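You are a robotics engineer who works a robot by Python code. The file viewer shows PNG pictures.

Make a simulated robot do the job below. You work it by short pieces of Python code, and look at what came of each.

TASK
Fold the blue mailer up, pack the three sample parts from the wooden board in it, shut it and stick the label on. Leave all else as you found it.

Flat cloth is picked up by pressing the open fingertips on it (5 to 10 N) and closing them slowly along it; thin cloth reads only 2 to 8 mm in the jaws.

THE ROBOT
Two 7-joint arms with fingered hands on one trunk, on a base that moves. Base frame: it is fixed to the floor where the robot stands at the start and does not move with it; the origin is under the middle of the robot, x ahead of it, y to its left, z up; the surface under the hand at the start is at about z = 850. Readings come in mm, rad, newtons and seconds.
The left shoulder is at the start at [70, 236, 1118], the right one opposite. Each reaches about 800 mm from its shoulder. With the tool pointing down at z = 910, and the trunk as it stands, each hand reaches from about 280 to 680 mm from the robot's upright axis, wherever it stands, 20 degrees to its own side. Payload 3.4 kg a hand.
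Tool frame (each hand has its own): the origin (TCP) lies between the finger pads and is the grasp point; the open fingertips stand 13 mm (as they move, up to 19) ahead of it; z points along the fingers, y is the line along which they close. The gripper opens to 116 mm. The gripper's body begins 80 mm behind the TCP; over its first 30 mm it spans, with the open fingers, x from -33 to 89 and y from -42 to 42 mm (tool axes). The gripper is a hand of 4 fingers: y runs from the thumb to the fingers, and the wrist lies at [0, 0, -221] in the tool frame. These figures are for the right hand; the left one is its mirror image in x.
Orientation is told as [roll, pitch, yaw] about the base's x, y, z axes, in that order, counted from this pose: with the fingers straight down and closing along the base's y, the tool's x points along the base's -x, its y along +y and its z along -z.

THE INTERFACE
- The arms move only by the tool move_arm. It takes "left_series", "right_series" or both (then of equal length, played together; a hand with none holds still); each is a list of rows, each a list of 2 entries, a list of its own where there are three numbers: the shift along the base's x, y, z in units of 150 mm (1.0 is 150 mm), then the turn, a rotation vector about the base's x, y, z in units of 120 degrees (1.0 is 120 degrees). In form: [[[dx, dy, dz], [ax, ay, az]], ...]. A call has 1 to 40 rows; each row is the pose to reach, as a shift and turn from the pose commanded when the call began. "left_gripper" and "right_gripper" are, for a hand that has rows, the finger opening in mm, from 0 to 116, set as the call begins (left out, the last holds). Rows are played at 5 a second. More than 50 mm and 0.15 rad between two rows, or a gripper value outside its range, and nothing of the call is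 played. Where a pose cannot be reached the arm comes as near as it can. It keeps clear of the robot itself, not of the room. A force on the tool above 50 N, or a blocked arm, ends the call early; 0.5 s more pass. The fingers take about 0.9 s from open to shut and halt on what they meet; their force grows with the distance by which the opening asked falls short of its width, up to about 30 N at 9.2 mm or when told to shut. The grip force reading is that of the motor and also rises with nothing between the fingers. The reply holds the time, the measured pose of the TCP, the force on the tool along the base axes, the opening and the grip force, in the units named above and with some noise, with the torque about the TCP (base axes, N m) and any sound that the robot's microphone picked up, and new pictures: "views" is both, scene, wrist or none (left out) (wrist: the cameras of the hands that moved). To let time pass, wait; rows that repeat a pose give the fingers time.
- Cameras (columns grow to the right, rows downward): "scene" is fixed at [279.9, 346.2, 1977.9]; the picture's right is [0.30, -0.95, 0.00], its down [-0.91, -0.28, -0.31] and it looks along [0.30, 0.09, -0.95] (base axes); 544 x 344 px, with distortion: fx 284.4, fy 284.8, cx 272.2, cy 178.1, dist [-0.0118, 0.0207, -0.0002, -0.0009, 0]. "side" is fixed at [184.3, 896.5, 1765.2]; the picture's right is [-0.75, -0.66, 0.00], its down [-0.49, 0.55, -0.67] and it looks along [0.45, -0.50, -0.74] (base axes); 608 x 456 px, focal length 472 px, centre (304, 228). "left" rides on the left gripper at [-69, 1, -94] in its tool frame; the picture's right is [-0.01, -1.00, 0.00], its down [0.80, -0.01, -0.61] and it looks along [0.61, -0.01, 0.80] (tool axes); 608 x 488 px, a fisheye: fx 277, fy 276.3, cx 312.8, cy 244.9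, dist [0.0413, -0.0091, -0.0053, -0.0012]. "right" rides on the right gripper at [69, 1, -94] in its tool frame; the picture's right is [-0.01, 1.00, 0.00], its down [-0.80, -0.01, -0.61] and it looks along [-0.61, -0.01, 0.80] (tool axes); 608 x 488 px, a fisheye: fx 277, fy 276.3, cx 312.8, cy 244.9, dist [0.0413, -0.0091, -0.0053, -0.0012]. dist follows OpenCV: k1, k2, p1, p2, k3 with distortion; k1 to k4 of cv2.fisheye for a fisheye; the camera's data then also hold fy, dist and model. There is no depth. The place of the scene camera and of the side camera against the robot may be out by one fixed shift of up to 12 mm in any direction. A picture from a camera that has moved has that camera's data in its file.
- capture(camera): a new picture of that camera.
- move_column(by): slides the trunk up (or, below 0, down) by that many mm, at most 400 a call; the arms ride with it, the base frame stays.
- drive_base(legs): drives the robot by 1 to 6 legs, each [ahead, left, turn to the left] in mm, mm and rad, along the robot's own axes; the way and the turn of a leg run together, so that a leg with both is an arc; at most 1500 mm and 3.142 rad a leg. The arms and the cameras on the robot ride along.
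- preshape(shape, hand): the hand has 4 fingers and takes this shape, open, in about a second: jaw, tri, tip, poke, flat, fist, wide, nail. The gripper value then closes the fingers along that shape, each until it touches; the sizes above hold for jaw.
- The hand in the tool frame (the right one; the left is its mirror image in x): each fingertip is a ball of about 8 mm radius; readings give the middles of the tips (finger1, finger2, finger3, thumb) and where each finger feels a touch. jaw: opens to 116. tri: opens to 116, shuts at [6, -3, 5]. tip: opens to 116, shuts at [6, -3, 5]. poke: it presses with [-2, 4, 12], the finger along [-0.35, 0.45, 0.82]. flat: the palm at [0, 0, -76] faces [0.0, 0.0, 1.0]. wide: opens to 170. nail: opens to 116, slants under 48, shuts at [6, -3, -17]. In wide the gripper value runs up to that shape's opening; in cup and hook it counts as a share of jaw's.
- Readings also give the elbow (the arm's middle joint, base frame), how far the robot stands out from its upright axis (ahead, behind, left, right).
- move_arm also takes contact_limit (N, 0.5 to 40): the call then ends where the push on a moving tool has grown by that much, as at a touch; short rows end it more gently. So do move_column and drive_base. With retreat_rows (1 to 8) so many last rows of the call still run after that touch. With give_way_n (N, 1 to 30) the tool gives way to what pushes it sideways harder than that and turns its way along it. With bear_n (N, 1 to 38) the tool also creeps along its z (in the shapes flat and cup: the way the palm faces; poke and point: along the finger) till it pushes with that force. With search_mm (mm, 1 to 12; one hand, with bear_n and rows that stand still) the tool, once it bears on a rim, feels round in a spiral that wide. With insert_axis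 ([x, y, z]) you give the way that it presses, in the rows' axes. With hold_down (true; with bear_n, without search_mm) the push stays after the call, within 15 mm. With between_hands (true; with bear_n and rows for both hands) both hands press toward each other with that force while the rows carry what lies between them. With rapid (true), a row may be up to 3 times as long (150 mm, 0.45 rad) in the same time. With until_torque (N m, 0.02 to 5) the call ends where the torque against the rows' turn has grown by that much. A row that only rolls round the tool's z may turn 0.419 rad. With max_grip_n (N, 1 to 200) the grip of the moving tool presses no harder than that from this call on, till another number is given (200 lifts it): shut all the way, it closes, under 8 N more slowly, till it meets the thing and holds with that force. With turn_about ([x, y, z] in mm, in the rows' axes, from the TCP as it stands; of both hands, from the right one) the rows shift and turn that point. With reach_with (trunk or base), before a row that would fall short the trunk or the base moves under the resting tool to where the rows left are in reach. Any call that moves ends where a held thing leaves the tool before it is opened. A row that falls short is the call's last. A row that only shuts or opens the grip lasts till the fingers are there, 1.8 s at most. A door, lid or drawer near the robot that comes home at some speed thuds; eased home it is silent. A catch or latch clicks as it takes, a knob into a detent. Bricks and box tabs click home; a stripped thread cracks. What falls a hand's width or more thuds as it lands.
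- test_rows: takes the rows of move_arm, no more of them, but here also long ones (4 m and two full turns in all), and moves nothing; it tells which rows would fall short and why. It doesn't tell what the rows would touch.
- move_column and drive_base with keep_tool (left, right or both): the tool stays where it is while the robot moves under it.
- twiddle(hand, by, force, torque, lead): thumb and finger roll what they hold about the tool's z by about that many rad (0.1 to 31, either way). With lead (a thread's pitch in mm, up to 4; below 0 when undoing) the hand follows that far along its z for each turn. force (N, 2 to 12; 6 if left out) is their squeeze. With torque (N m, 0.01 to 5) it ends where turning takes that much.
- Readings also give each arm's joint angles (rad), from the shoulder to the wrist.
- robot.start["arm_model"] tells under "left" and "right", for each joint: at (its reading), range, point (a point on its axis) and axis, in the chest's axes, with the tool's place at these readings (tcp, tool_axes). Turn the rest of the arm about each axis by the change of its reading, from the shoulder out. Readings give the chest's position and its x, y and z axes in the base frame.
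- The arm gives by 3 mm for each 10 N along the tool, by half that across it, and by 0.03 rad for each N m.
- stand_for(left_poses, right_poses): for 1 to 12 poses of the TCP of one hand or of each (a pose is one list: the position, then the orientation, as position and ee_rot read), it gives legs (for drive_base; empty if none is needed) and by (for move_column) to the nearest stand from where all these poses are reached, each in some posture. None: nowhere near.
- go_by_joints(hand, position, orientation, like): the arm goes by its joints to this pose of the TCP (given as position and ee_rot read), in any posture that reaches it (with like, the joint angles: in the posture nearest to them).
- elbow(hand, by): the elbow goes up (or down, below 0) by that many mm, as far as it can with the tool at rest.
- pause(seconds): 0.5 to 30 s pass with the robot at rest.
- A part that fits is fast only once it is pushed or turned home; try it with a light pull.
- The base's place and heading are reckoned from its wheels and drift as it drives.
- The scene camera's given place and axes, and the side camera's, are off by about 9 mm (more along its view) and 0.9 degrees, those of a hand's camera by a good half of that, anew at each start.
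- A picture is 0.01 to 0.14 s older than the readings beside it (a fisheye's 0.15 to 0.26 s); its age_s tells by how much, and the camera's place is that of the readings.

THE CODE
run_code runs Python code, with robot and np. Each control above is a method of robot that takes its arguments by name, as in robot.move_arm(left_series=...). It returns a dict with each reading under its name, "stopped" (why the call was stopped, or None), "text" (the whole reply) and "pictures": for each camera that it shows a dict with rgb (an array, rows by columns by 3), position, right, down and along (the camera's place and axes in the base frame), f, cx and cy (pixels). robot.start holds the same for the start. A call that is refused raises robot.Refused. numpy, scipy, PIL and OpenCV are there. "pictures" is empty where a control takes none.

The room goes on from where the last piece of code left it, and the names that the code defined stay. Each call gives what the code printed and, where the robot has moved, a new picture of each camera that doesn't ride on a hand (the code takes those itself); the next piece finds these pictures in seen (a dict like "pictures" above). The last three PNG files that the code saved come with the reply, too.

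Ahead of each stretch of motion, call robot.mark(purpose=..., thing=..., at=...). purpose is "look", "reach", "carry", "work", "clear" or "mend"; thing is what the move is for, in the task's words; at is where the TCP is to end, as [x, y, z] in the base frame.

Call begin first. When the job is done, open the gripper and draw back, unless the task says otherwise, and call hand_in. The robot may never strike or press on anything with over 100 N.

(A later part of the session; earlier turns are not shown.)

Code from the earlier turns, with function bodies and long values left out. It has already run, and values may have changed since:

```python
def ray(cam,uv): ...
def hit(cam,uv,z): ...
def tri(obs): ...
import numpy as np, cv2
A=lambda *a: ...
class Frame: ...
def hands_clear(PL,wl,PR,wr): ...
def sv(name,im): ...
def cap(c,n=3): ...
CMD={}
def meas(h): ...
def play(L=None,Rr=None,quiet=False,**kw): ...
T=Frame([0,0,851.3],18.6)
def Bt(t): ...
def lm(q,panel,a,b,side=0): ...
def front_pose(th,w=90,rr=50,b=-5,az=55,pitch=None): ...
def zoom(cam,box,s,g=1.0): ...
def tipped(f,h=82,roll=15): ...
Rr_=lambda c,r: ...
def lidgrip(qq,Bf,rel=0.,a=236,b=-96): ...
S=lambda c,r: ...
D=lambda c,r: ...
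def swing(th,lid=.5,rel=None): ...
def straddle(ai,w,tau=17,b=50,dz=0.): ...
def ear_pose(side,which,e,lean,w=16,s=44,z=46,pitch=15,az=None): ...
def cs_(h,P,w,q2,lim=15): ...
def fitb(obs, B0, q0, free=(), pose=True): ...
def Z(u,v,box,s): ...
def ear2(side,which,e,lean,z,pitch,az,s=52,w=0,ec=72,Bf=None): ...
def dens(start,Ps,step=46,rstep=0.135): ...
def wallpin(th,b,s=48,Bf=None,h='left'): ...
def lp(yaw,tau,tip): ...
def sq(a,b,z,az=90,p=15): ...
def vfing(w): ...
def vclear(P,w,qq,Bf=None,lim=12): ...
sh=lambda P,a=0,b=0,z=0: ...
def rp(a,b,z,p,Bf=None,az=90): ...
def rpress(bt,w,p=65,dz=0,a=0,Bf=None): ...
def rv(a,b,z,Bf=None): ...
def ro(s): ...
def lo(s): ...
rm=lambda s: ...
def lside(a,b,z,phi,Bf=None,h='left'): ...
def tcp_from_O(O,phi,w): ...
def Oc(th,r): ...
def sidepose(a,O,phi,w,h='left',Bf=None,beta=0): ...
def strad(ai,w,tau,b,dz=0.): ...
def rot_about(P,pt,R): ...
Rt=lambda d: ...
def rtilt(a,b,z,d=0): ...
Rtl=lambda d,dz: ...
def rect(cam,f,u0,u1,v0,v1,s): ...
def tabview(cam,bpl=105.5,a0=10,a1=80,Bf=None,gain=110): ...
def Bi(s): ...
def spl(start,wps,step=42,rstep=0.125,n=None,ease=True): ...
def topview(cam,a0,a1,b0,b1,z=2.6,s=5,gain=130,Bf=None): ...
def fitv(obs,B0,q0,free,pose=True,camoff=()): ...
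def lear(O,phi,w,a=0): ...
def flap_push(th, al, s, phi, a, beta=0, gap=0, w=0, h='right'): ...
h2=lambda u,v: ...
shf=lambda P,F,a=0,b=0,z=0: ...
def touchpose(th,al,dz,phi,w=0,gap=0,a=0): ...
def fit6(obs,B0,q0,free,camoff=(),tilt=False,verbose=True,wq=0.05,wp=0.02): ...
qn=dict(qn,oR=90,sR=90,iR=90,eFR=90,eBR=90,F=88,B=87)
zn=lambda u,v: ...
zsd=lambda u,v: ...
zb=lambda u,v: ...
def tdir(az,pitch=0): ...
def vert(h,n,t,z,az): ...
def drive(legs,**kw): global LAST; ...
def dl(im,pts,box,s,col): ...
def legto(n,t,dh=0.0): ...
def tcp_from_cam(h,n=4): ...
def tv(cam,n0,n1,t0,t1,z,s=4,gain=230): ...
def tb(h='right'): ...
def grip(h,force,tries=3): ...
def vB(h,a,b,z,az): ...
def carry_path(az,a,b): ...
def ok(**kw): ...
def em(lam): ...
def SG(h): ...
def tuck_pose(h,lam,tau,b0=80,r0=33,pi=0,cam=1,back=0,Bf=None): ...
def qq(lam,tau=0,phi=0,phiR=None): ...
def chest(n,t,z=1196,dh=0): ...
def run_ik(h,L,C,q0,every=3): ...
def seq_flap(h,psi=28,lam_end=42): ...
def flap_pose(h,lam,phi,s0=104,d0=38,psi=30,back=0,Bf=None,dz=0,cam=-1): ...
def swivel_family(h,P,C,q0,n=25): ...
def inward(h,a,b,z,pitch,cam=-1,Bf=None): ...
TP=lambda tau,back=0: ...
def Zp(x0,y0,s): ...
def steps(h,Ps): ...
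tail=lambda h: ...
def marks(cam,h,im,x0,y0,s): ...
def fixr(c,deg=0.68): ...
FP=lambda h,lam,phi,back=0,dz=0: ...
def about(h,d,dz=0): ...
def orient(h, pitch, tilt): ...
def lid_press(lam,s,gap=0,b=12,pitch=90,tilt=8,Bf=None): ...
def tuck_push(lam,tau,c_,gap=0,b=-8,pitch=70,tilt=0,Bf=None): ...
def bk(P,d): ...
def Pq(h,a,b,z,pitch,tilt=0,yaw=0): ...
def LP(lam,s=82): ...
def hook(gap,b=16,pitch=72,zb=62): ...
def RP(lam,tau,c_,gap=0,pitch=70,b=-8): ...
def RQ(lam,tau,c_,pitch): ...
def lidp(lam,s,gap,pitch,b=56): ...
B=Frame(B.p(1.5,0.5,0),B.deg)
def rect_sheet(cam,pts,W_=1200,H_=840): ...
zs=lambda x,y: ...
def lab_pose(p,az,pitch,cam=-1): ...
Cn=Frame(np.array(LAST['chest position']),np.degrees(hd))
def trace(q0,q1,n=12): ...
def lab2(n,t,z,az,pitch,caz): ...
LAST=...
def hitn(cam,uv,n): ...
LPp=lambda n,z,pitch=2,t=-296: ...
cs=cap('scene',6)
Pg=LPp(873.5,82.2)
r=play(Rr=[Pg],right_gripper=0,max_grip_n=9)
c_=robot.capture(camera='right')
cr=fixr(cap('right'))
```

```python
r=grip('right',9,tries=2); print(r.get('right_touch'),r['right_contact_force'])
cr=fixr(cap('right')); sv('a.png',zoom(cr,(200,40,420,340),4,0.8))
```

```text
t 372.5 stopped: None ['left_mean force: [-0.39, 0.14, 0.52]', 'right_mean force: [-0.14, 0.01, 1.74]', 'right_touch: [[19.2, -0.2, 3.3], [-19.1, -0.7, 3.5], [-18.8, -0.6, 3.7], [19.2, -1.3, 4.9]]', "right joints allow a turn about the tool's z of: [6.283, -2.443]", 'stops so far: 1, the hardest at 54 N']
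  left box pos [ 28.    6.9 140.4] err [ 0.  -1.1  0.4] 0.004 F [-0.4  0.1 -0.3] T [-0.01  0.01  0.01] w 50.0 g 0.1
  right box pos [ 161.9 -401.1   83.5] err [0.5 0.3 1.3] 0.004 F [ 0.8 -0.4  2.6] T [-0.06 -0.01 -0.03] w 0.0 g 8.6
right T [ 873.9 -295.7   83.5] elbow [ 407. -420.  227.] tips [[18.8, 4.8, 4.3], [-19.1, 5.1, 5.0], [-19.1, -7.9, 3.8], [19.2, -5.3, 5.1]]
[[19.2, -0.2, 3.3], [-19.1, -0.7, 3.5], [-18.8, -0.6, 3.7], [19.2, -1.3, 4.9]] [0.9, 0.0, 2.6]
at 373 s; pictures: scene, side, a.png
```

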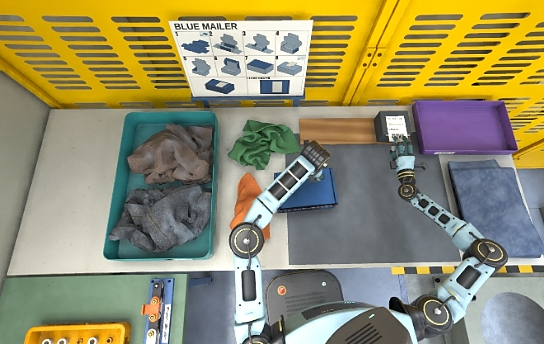

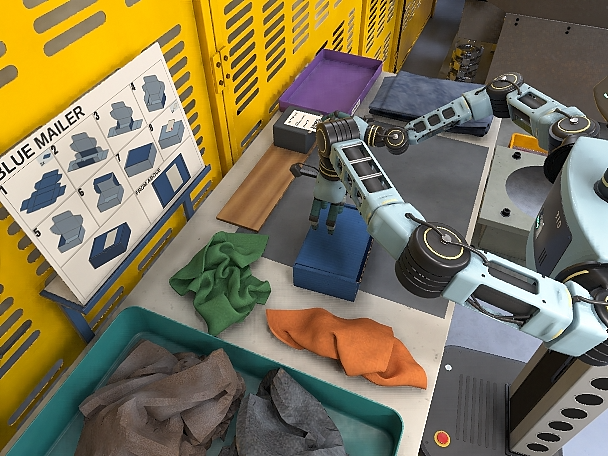

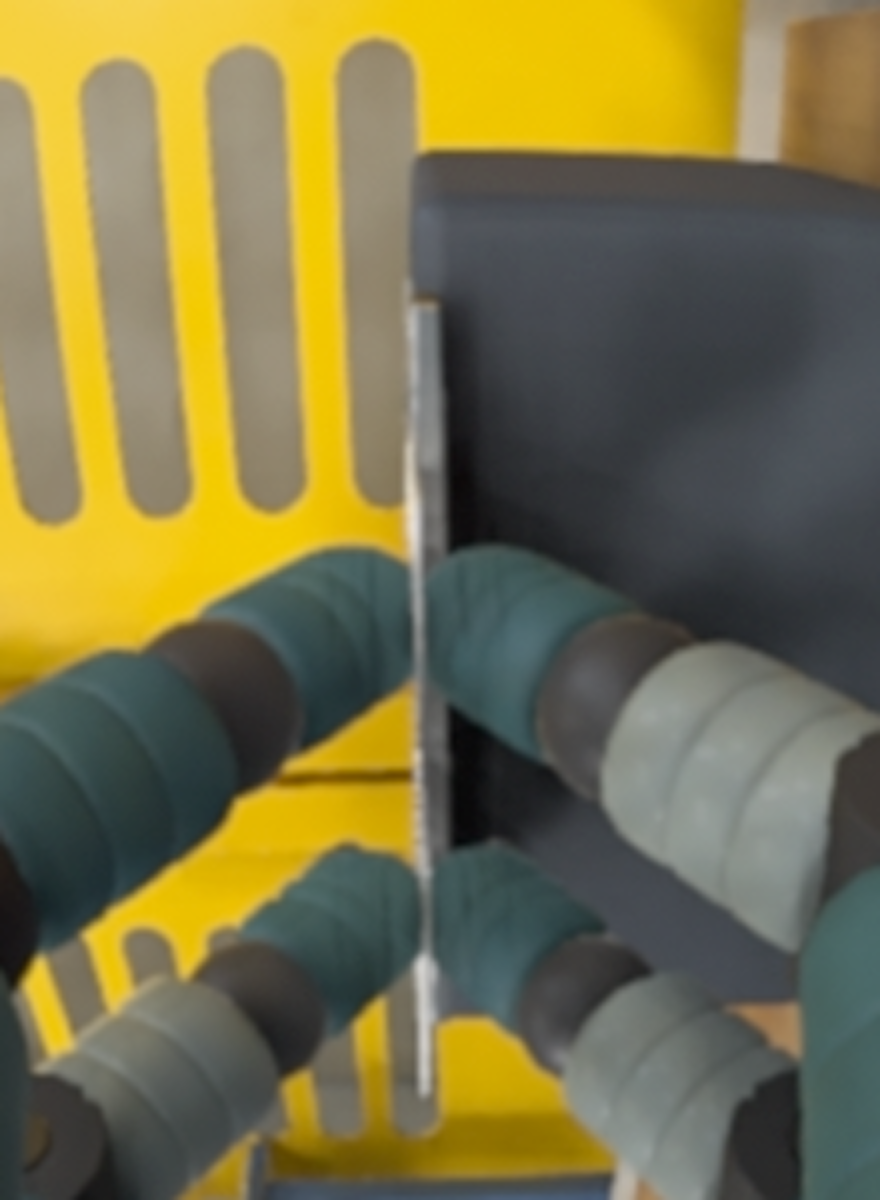

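```python
Rp=[LPp(873,86),LPp(871,93),LPp(867,102),LPp(860,113),LPp(850,124)]
robot.mark(purpose="work",thing="peel the label off the dispenser",at=[float(x) for x in Rp[-1][0]])
r=play(Rr=Rp,contact_limit=12); tb('right'); print(r.get('right_touch'),r['right_contact_force'])
cr=fixr(cap('right')); sv('a.png',zoom(cr,(200,40,420,340),4,0.8)); cs=cap('scene',4); sv('c.png',zoom(cs,(368,102,428,182),13,0.8))
```

```text
t 375.0 stopped: None ['right_touch: [[18.9, 0.1, 4.6], [-16.8, -0.5, 4.3], [-18.0, -1.2, 4.3], [19.6, -0.1, 4.0]]', "right joints allow a turn about the tool's z of: [6.283, -2.094]", 'stops so far: 1, the hardest at 54 N']
  left box pos [ 28.    6.6 140.5] err [ 0.  -1.4  0.5] 0.004 F [ 0.8 -0.4  0.3] T [ 0.02 -0.01  0.01] w 50.0 g 0.0
  right box pos [ 138.4 -398.6  123.2] err [ 0.4  0.7 -0.8] 0.004 F [ 0.1  0.4 -0.2] T [-0.03  0.03  0.01] w 0.0 g 9.0
right T [ 850.3 -295.2  123.2] elbow [ 382. -437.  242.] tips [[18.8, 6.3, 3.9], [-18.4, 5.2, 3.1], [-19.1, -7.9, 3.8], [18.8, -6.0, 4.1]]
[[18.9, 0.1, 4.6], [-16.8, -0.5, 4.3], [-18.0, -1.2, 4.3], [19.6, -0.1, 4.0]] [-0.1, 0.4, -0.2]
at 375 s; pictures: scene, side, a.png, c.png
```

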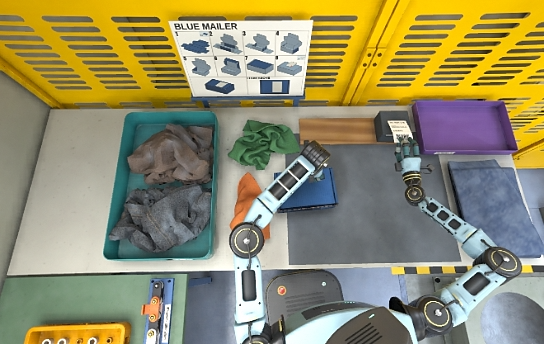

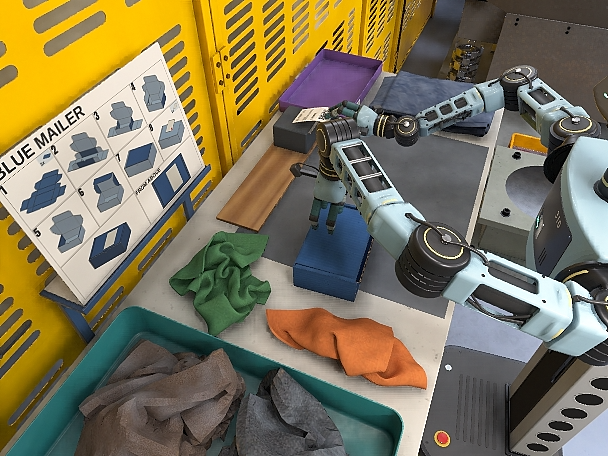

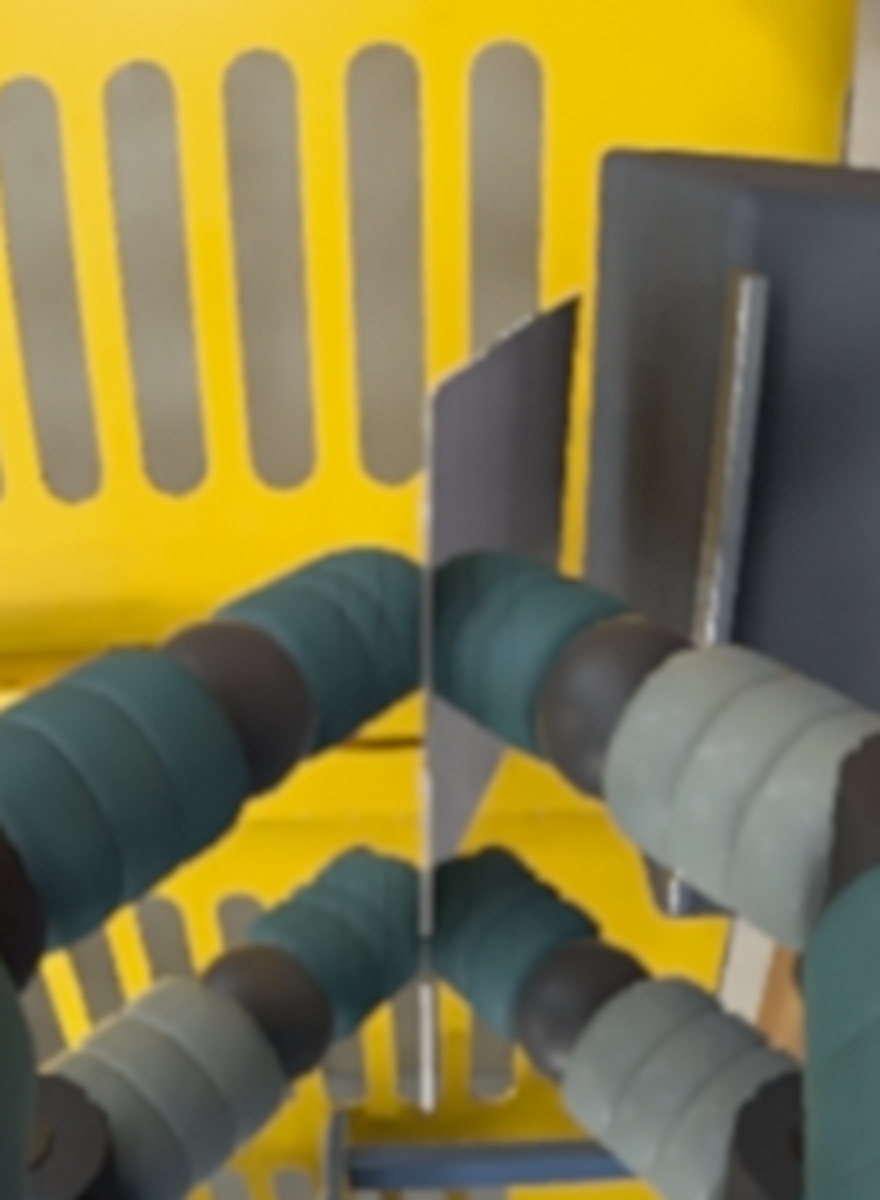

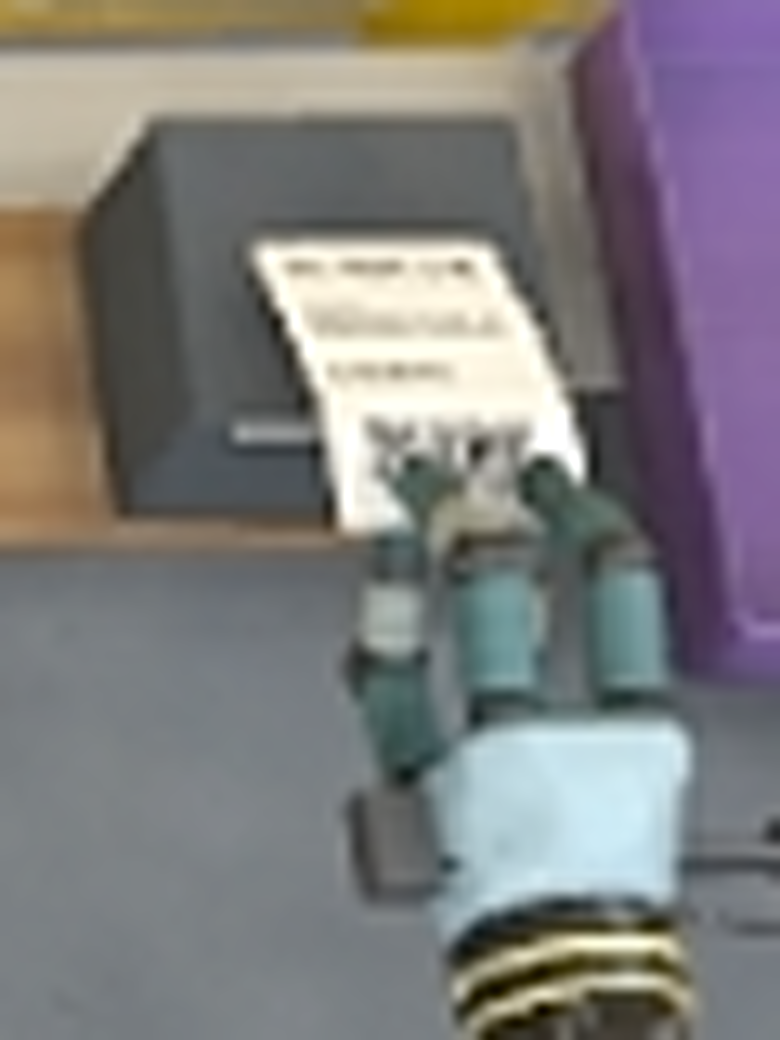

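```python
def in_tool(cam,uv,x,h='right'):
    P=meas(h); d=ray(cam,uv); d=d[1] if isinstance(d,tuple) else d
    o=P[1].T@(cam['position']-P[0]); d=P[1].T@d; return o+d*(x-o[0])/d[0]
za=Zp(200,40,4)
for x in (36,38,40):
    print(x,[in_tool(cr,za(*p),x).round(1) for p in [(431,395),(470,366),(505,337),(578,295)]], in_tool(cr,za(428,1110),x-76).round(1))
cd=cap('side',6); sv('a.png',zoom(cd,(270,90,370,150),12,0.8))
cl=cap('left',5); sv('b.png',zoom(cl,(140,80,520,310),3.5,0.6))
```

```text
36 [array([36. ,  2.9, 22.5]), array([36. ,  7. , 34.3]), array([36. , 11.5, 48.8]), array([36. , 23.4, 77.3])] [-40.    1.5  -7.7]
38 [array([38. ,  3. , 15.5]), array([38. ,  6.9, 26.6]), array([38. , 11.1, 40.2]), array([38. , 22.3, 66.9])] [-38.    1.6  -9.2]
40 [array([40. ,  3.2,  8.6]), array([40. ,  6.8, 18.9]), array([40. , 10.7, 31.6]), array([40. , 21.2, 56.5])] [-36.    1.6 -10.7]
at 375 s; pictures: a.png, b.png
```

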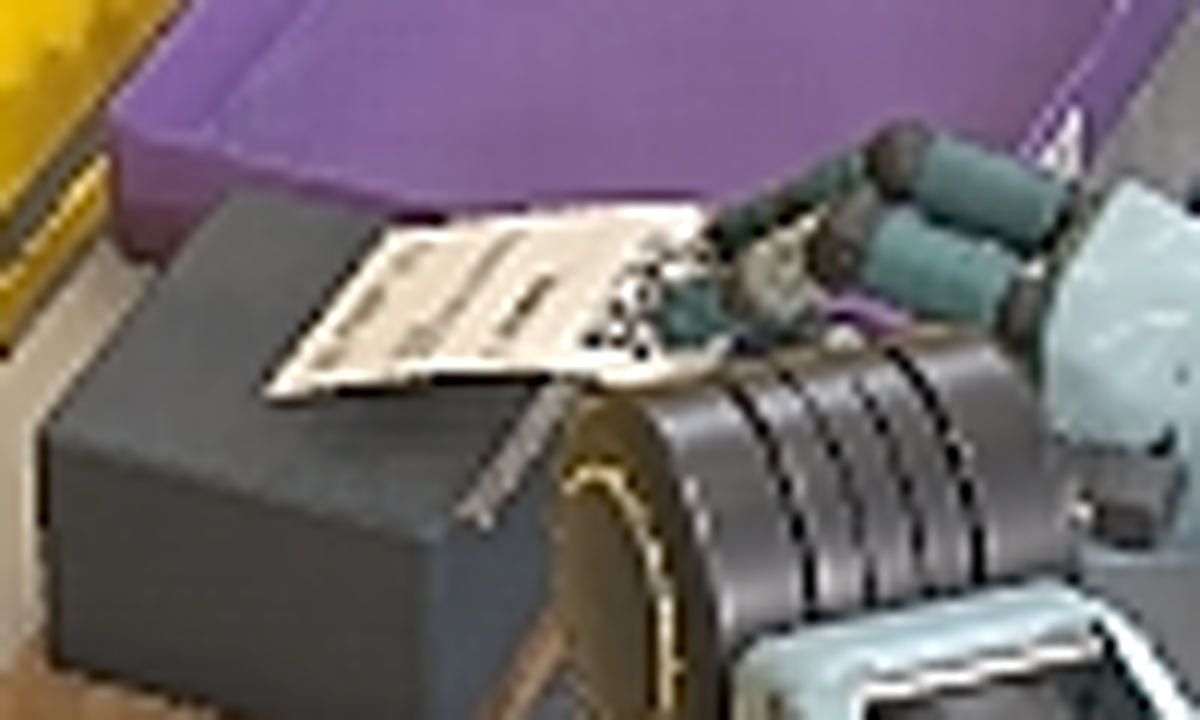

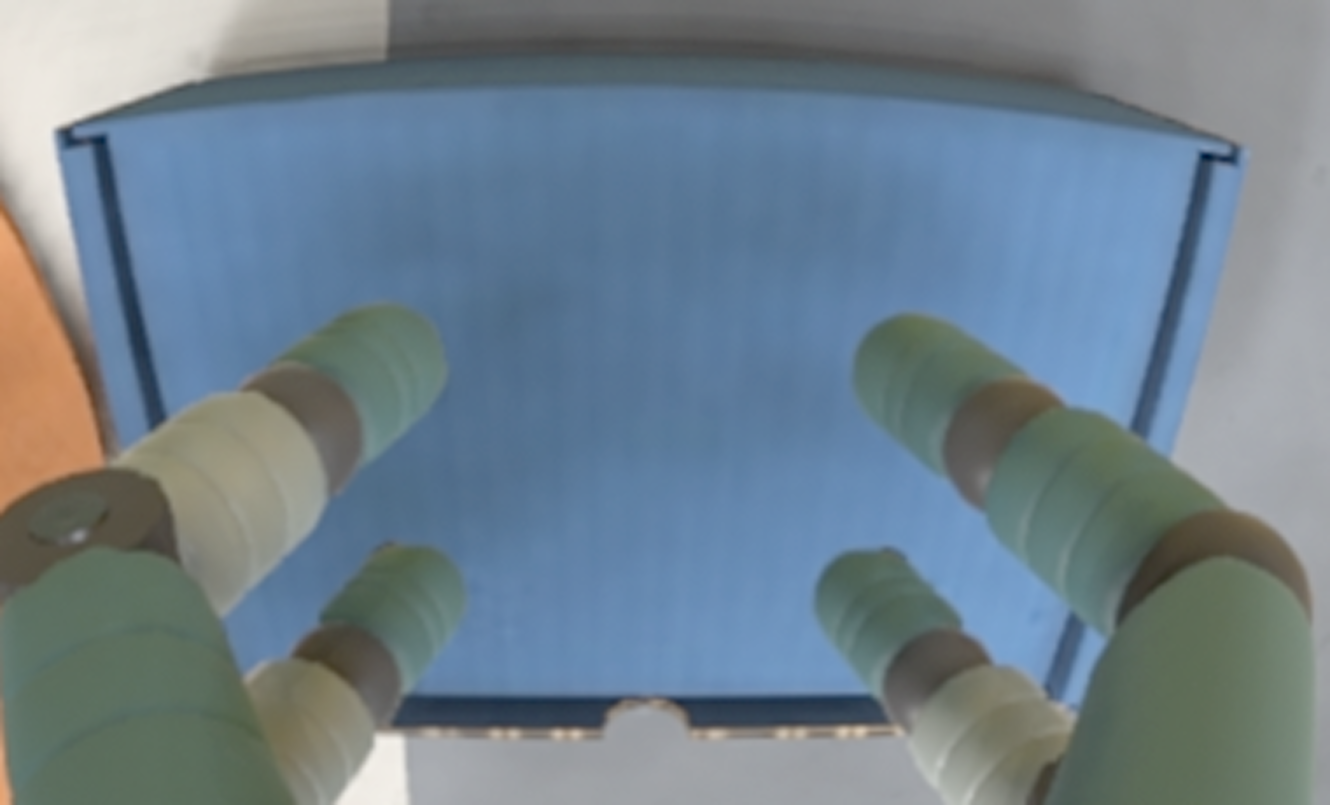

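```python
zd=Zp(270,90,12); zs=Zp(368,102,13); P=meas('right'); off=T.R@A(0,-3,-4)
def tr(o):
    p=tri(o); return p[0] if isinstance(p,tuple) else p
for nm,u1,u2 in [('BL',zs(248,241),zd(263,397)),('BR',zs(492,239),zd(388,229))]:
    p=tr([(cs,u1),(cd,u2)])+off; print(nm,T.inv(p).round(1),(P[1].T@(p-P[0])).round(1))
for zt in (95,100,105):
    d=ray(cr,za(578,295)); d=d[1] if isinstance(d,tuple) else d; o=P[1].T@(cr['position']-P[0]); d=P[1].T@d; print(zt,(o+d*(zt-o[2])/d[2]).round(1))
zl=Zp(140,80,3.5)
obs=[(cl,'B',2,zl(72,133),1),(cl,'B',1,zl(1235,151),1),(cl,'B',3,zl(192,83),.6),(cl,'B',0,zl(1080,93),.6),(cl,None,(68,114.7,75.5),zl(58,133),.7),(cl,None,(68,-114.7,75.5),zl(1248,150),.7)]
B11,q11=fit6(obs,B,qq(-1,90,89),['B'],tilt=False,wq=0.3)
for nm,uv,z in [('lid front',zl(540,696),70.5),('wall top',zl(540,734),71),('notchL',zl(603,736),71),('notchR',zl(690,736),71),('hinge',zl(640,86),75.5)]:
    print(nm,B11.inv(hit(cl,uv,851.3+z)).round(1))
```

```text
BL [ 953.6 -259.1   91.7] [-35.7  27.9 104.4]
BR [ 953.7 -336.6   91.8] [ 41.7  27.8 104.3]
95 [32.6 25.4 95. ]
100 [ 31.6  25.9 100. ]
105 [ 30.7  26.4 105. ]
T [681.7  91.1   0. ] yaw 5.2 d [2.6 0.5 0.4] dz,rx,ry [-0.  0.  0.] {'B': 93.4} off [] 
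err [1.2 0.3 3.8 2.8 2.9 2.5]
lid front [-69.8  26.7  70.5]
wall top [-82.2  27.2  71. ]
notchL [-82.8  11.4  71. ]
notchR [-82.9 -10.4  71. ]
hinge [69.8  5.  75.5]
at 375 s; pictures: none, as the robot has not moved
```

```python
B=Frame(B11.o,B11.deg); HG=A(69.8,0,74); qn['B']=92.7; qn['F']=83
AZ=B.deg-18.6
LB=lambda a,b,z,pitch,daz=0: lab_pose(B.p(a,b,z),AZ+daz,pitch)
wps=[lab_pose(T.p(800,-255,140),3,3),lab_pose(T.p(705,-110,146),6,6),LB(-38,-45,138,9),LB(-41.7,-19.5,127,10)]
Rp=spl(CMD['right'],wps,step=38)
Lp=spl(CMD['left'],[Pq('left',36,-14,160,84)],n=len(Rp))
qc=qq(-1,90,89)
for a_,P in zip(Lp,Rp):
    far=P[0]+P[1]@A(0,27,104); print(T.inv(P[0]).round(0),'far',B.inv(far).round(0),cs_('right',P,0,qc,25),hands_clear(a_,30,P,0))
ok(L=Lp+[Pq('left',62,-19,92,79)]*2,Rr=Rp+[LB(-39,-19.5,112,10),LB(-85,-25,125,14)])
qs=run_ik('right',Rp+[LB(-39,-19.5,112,10),LB(-85,-25,125,14)],Cn,LAST['right_joint angles'])
```

```text
[ 833. -284.  130.] far [ 220. -395.   99.] {} 272.8
[ 807. -261.  139.] far [ 195. -367.  107.] {} 250.2
[ 782. -235.  142.] far [ 173. -337.  108.] {} 226.1
[ 761. -207.  144.] far [ 153. -305.  109.] {} 201.9
[ 741. -177.  145.] far [ 136. -272.  109.] {} 178.8
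[ 723. -145.  146.] far [ 121. -238.  109.] {} 152.8
[ 707. -113.  146.] far [ 107. -205.  108.] {} 120.2
[691. -81. 146.] far [  94. -171.  107.] {} 88.9
[678. -48. 145.] far [  83. -137.  105.] {} 58.5
[666. -14. 143.] far [  74. -103.  102.] {} 37.3
[655.  20. 140.] far [ 66. -68.  98.] {} 30.2
[645.  54. 134.] far [ 58. -34.  91.] {'lid': (24.8, 3), 'tuck': (24.8, 3)} 38.5
[642.  68. 127.] far [ 56. -19.  82.] {'F': (19.3, 3), 'lid': (18.0, 3), 'tuck': (18.0, 3)} 40.3
15 rows: every row is in reach
0 [ 833. -284.  130.] e 0 0.00 [ 1.31  1.34 -1.68  1.86 -0.51 -0.71 -1.1 ] mg 0.65 j4 el [ 373. -446.  243.]
3 [ 761. -207.  144.] e 0 0.00 [ 1.32  1.4  -1.7   2.22 -0.38 -0.92 -1.29] mg 0.29 j4 el [ 359. -453.  247.]
6 [ 707. -113.  146.] e 0 0.00 [ 1.3   1.19 -1.71  2.41 -0.3  -1.27 -1.42] mg 0.11 j4 el [ 408. -424.  232.]
9 [666. -14. 143.] e 0 0.00 [ 1.27  0.76 -1.68  2.37 -0.24 -1.67 -1.5 ] mg 0.14 j4 el [ 482. -337.  201.]
12 [642.  68. 127.] e 0 0.00 [ 1.22  0.39 -1.67  2.18 -0.22 -1.84 -1.52] mg 0.17 j6 el [ 509. -245.  176.]
14 [599.  59. 125.] e 0 0.00 [ 1.19  0.38 -1.66  2.31 -0.18 -1.98 -1.54] mg 0.03 j6 el [ 506. -240.  168.]
at 375 s; pictures: scene, side
```

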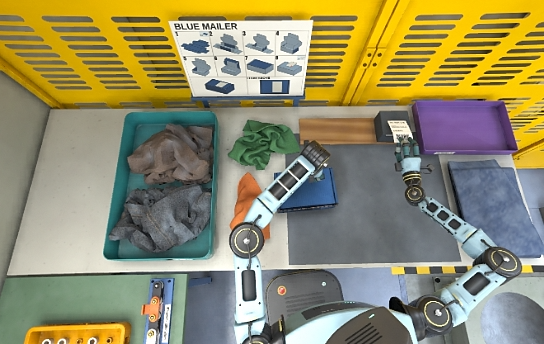

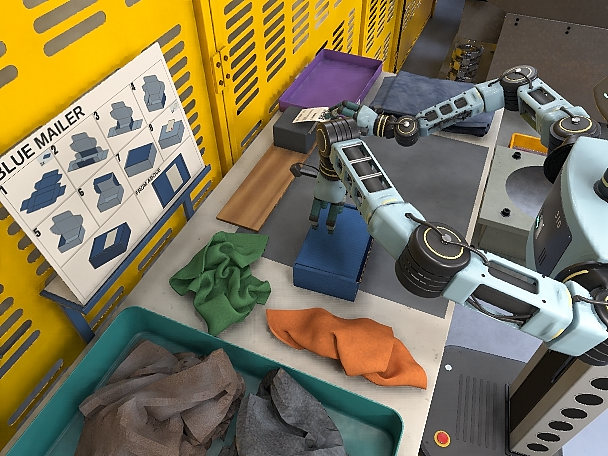

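```python
import inspect
cS=cap('scene',3); cD=cap('side',3); cL=cap('left',3); cR=cap('right',3)
from PIL import Image
Image.fromarray(cv2.resize(cD['rgb'],None,fx=2,fy=2,interpolation=cv2.INTER_CUBIC)).save('a.png')
Image.fromarray(np.hstack([cL['rgb'],cR['rgb']])).save('b.png')
Image.fromarray(cv2.resize(cS['rgb'],None,fx=2,fy=2,interpolation=cv2.INTER_CUBIC)).save('c.png')
for P in Rp: print('R',np.round(B.R.T@(P[0]-B.p(0,0,0)),1))
for P in Lp: print('L',np.round(B.R.T@(P[0]-B.p(0,0,0)),1))
```

```text
R [ 117.2 -387.2  130.4]
R [  92.7 -362.4  139. ]
R [  70.7 -334.2  141.7]
R [  51.7 -303.8  143.6]
R [  35.1 -271.9  144.9]
R [  20.3 -239.3  145.7]
R [   6.5 -206.1  146. ]
R [  -5.9 -172.3  145.7]
R [ -16.4 -138.   144.8]
R [ -25.5 -103.3  143. ]
R [-33.4 -68.3 140.4]
R [-39.8 -33.7 134.4]
R [-41.7 -19.5 127. ]
L [ 26.    6.3 141. ]
L [ 26.8   4.5 142.7]
L [ 27.7   2.7 144.3]
L [ 28.6   1.  146. ]
L [ 29.5  -0.8 147.6]
L [ 30.3  -2.6 149.3]
L [ 31.2  -4.3 151. ]
L [ 32.1  -6.1 152.6]
L [ 33.   -7.9 154.3]
L [ 33.9  -9.7 155.9]
L [ 34.7 -11.4 157.6]
L [ 35.6 -13.2 159.3]
L [ 36. -14. 160.]
at 375 s; pictures: a.png, b.png, c.png
```

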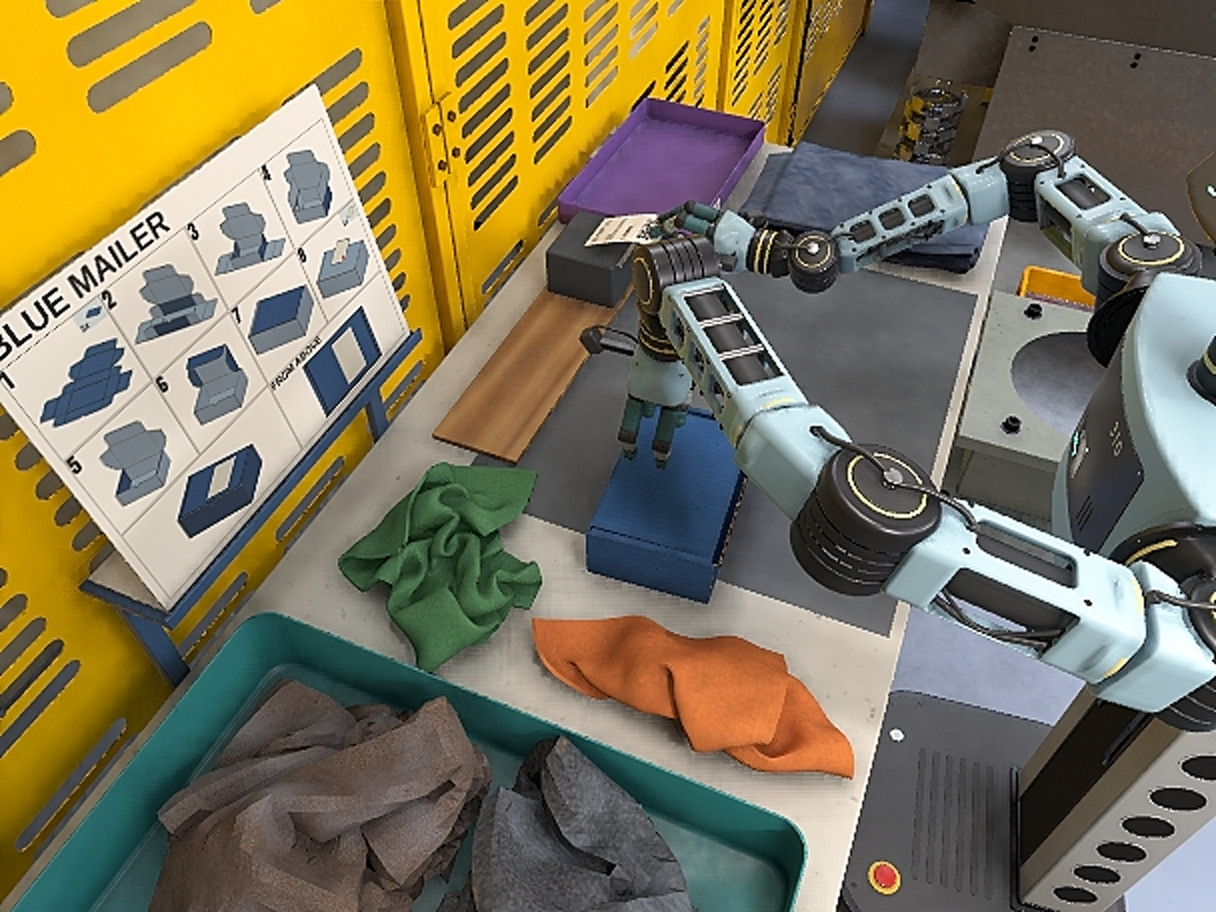

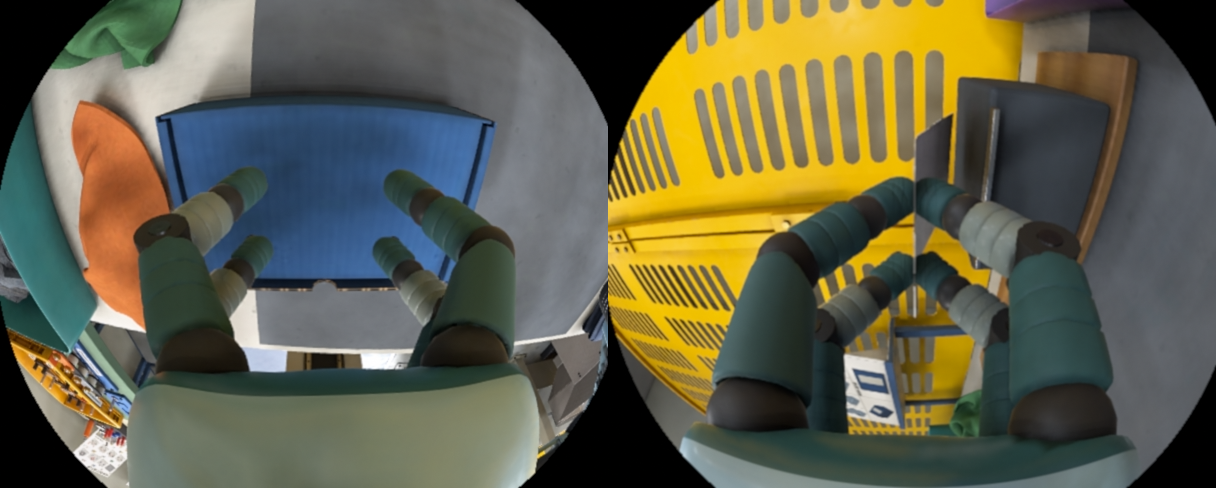

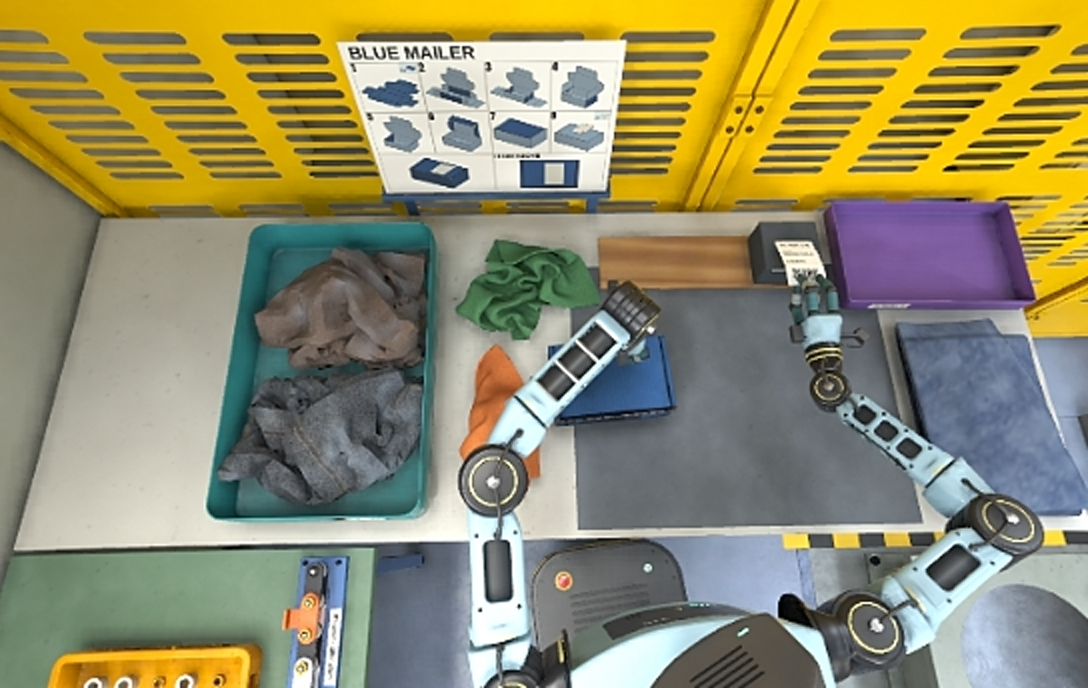

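```python
print([round(float(np.min(hands_clear(a,40,b,0))),0) if not isinstance(hands_clear(a,40,b,0),tuple) else hands_clear(a,40,b,0) for a,b in zip(Lp,Rp)])
assert ok(L=Lp,Rr=Rp)
robot.mark(purpose="carry",thing="label",at=[float(x) for x in Rp[-1][0]])
r=play(L=Lp,Rr=Rp,left_gripper=30)
cD=cap('side',3); cL=cap('left',3); cR=cap('right',3); cS=cap('scene',3)
Image.fromarray(cv2.resize(cD['rgb'],None,fx=2,fy=2,interpolation=cv2.INTER_CUBIC)).save('a.png')
Image.fromarray(cv2.resize(cL['rgb'],None,fx=2,fy=2,interpolation=cv2.INTER_CUBIC)).save('b.png')
Image.fromarray(cv2.resize(cR['rgb'],None,fx=2,fy=2,interpolation=cv2.INTER_CUBIC)).save('c.png')
```

```text
[269.0, 247.0, 223.0, 199.0, 176.0, 149.0, 117.0, 86.0, 56.0, 36.0, 29.0, 37.0, 40.0]
13 rows: every row is in reach
t 379.0 stopped: None ['right_touch: [[18.8, 0.5, 3.8], [-16.4, -1.0, 4.1], [-17.9, -1.6, 3.4], [19.1, 0.5, 3.6]]', "left joints allow a turn about the tool's z of: [2.269, -3.665]", "right joints allow a turn about the tool's z of: [5.236, -2.618]", 'stops so far: 1, the hardest at 54 N']
  left box pos [ 35.4 -13.9 159.9] err [-0.6  0.1 -0.1] 0.001 F [ 0.4  0.5 -0.4] T [ 0.02 -0.06 -0.03] w 30.1 g 0.0
  right box pos [-40.3 -18.1 125.6] err [ 1.4  1.4 -1.4] 0.003 F [ 0.6 -0.4 -0.2] T [-0.02 -0.02 -0.01] w 0.0 g 8.9
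at 379 s; pictures: scene, side, a.png, b.png, c.png
```

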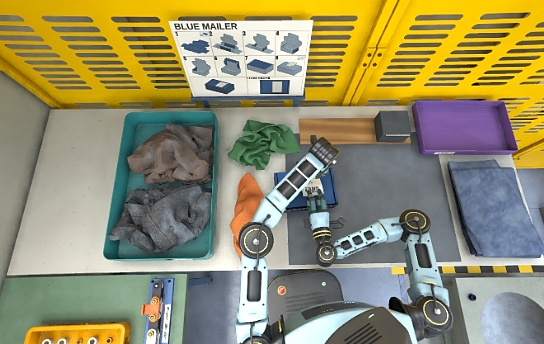

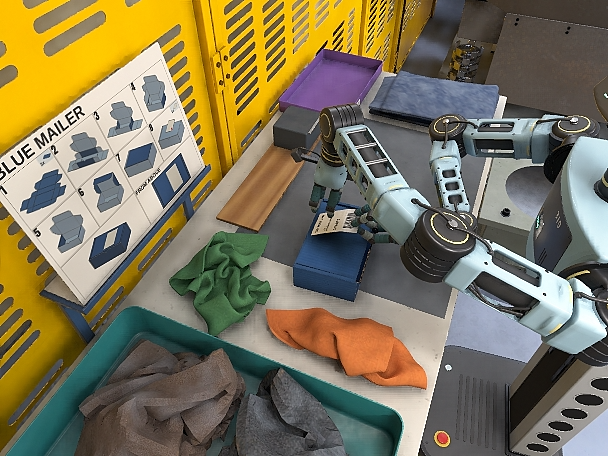

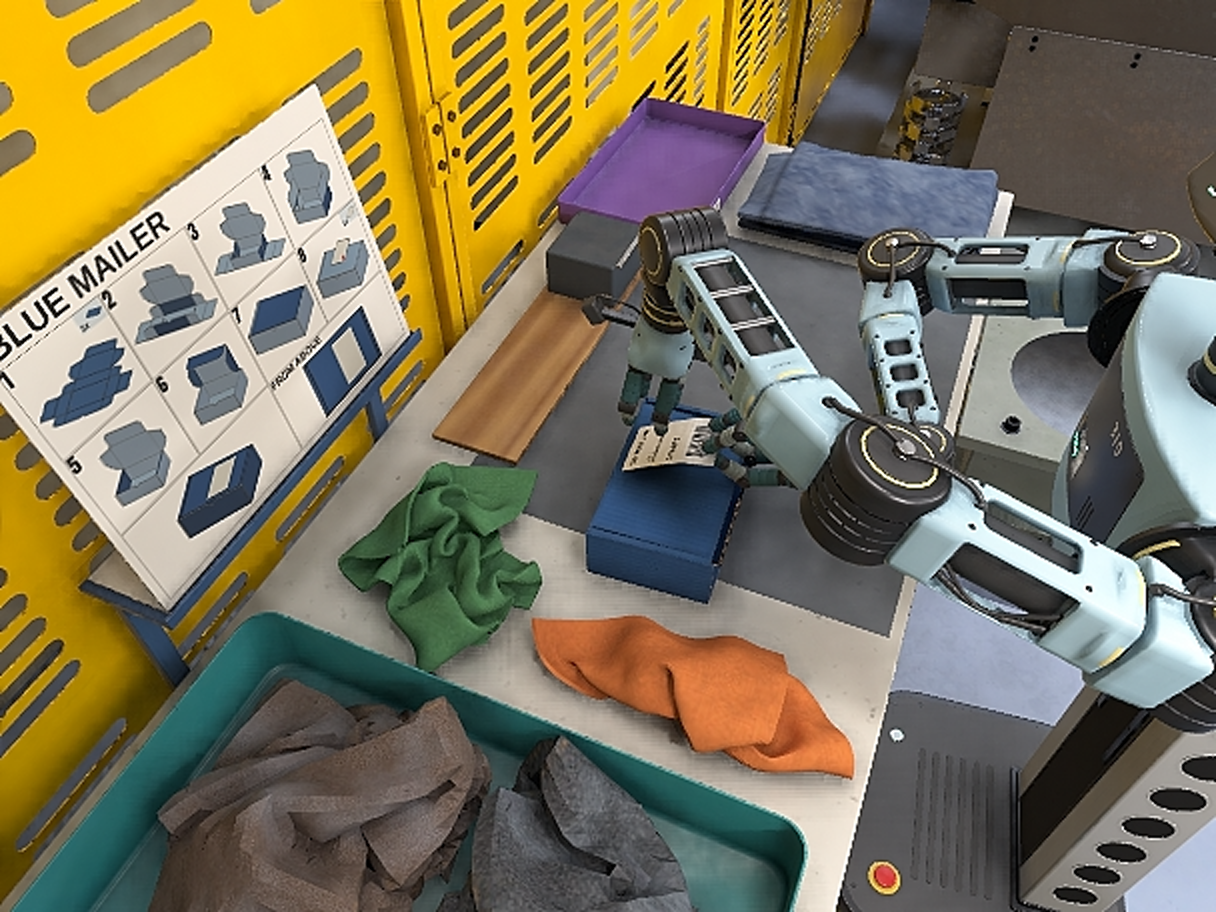

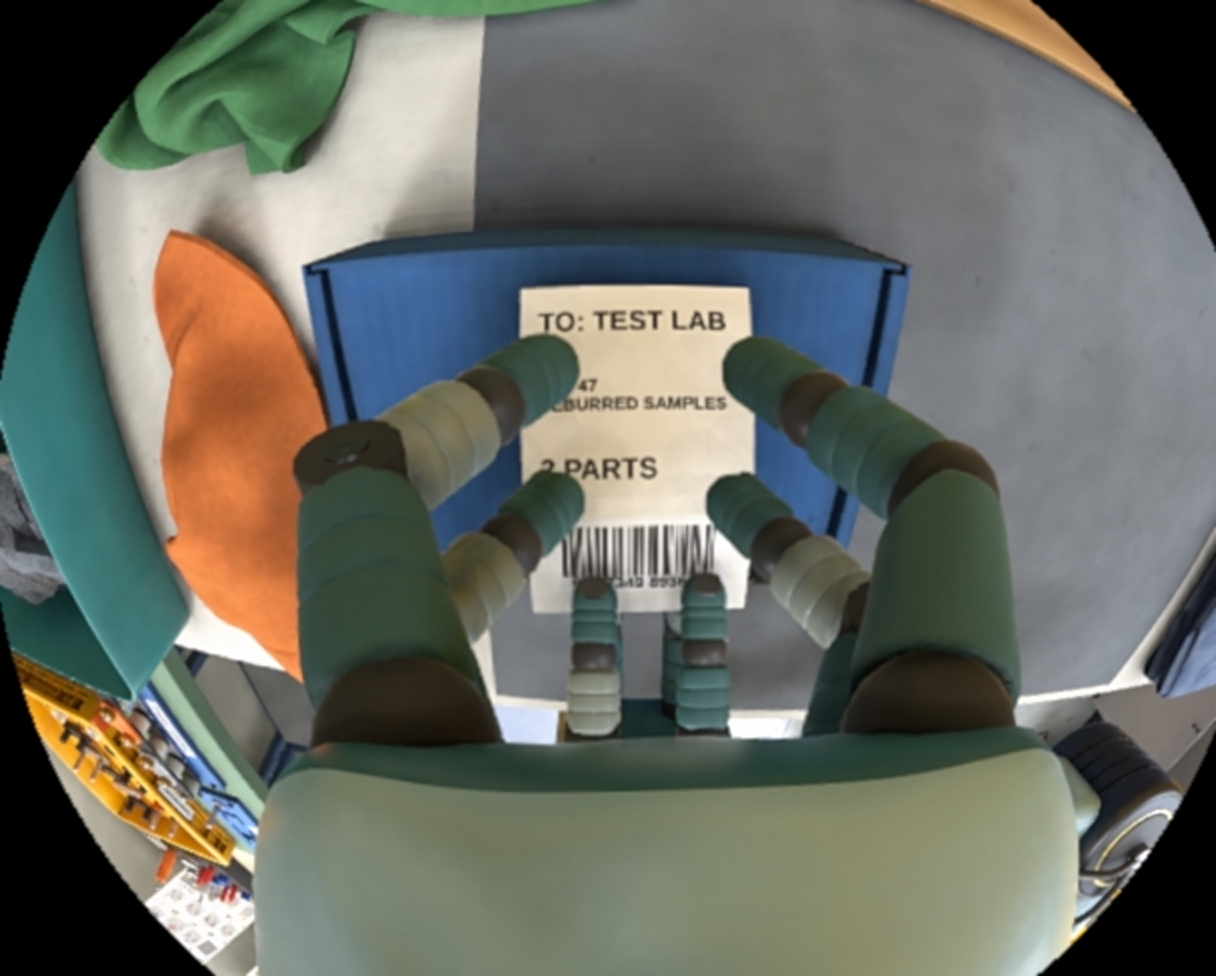

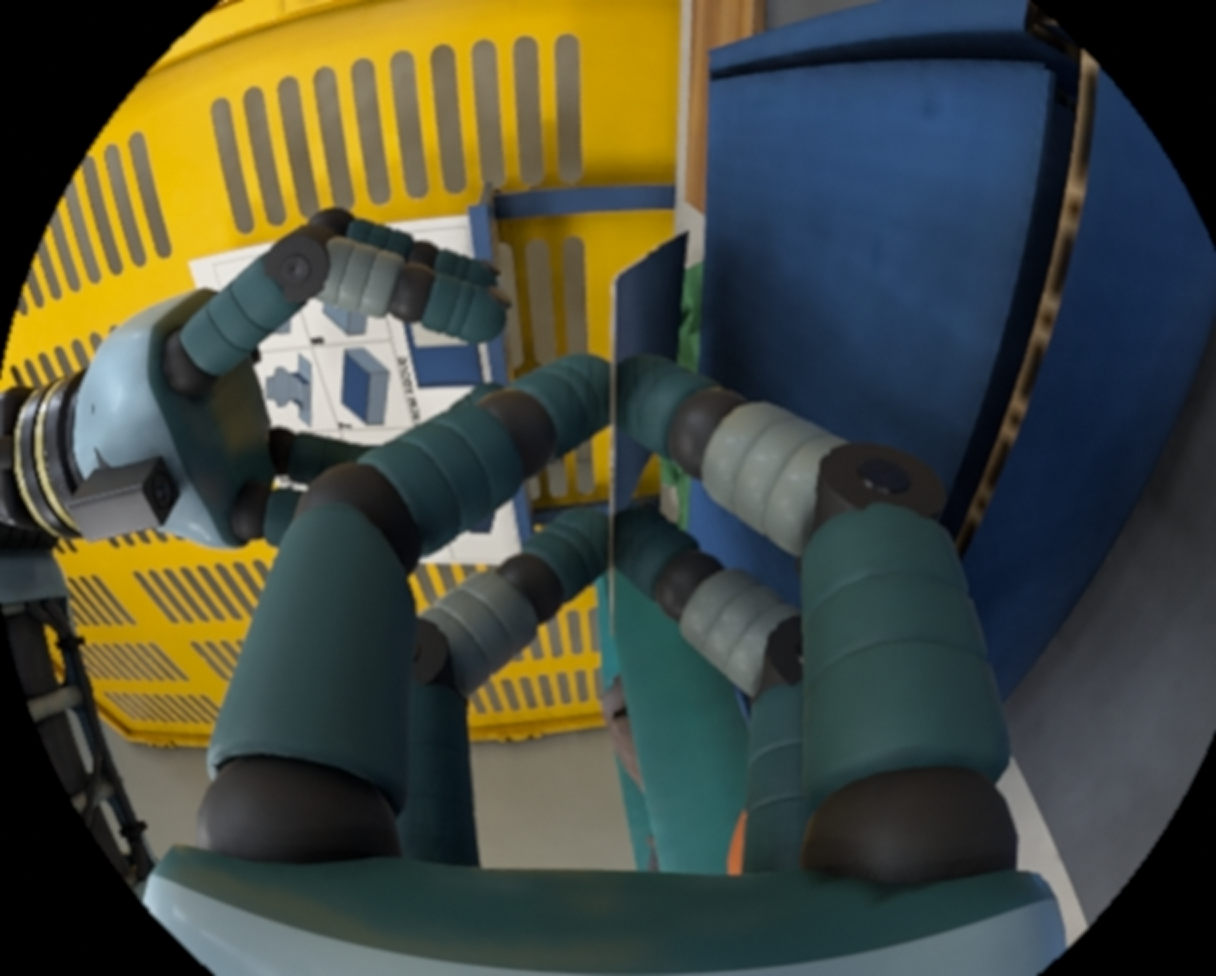

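```python
def inB(p): return B.R.T@(np.array(p)-B.p(0,0,0))
z0=B.p(0,0,0)[2]
def px(u,v): return ((u+0.5)/2-0.5,(v+0.5)/2-0.5)
for z in (78,82,86,90):
    fl=inB(hit(cL,px(521,289),z0+z)); fr=inB(hit(cL,px(750,288),z0+z))
    print(z,np.round(fl,1),np.round(fr,1),'w',round(np.linalg.norm(fl-fr),1),'yaw',round(np.degrees(np.arctan2(fr[0]-fl[0],fl[1]-fr[1])),1))
for z in (124,127,130):
    fl=inB(hit(cL,px(533,612),z0+z)); fr=inB(hit(cL,px(746,608),z0+z))
    print(z,np.round(fl,1),np.round(fr,1),'w',round(np.linalg.norm(fl-fr),1),'yaw',round(np.degrees(np.arctan2(fr[0]-fl[0],fl[1]-fr[1])),1))
cRf=fixr(cR)
try:
    p=tri([(cL,px(750,288)),(cRf,px(688,232))]); print(p)
    print(inB(p if not isinstance(p,tuple) else p[0]))
except Exception as e: print(e)
sv('a.png',zoom(cL,(140,100,470,230),4,0.7))
sv('b.png',zoom(cL,(230,230,410,330),6,1))
```

```text
78 [55.7 27.9 78. ] [ 57.  -50.6  78. ] w 78.5 yaw 1.0
82 [56.5 27.1 82. ] [ 57.8 -49.7  82. ] w 76.8 yaw 1.0
86 [57.3 26.4 86. ] [ 58.6 -48.8  86. ] w 75.2 yaw 1.0
90 [58.1 25.6 90. ] [ 59.3 -47.9  90. ] w 73.5 yaw 1.0
124 [-49.5  24.8 124. ] [-46.8 -52.7 124. ] w 77.5 yaw 2.0
127 [-46.5  24.1 127. ] [-43.9 -51.7 127. ] w 75.9 yaw 2.0
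130 [-43.5  23.4 130. ] [-40.9 -50.8 130. ] w 74.3 yaw 2.0
(array([689.344, 282.744, 934.018]), [1.0958736459738856, 1.095873645973975])
[ 57.709 -48.433  82.718]
at 379 s; pictures: a.png, b.png
```

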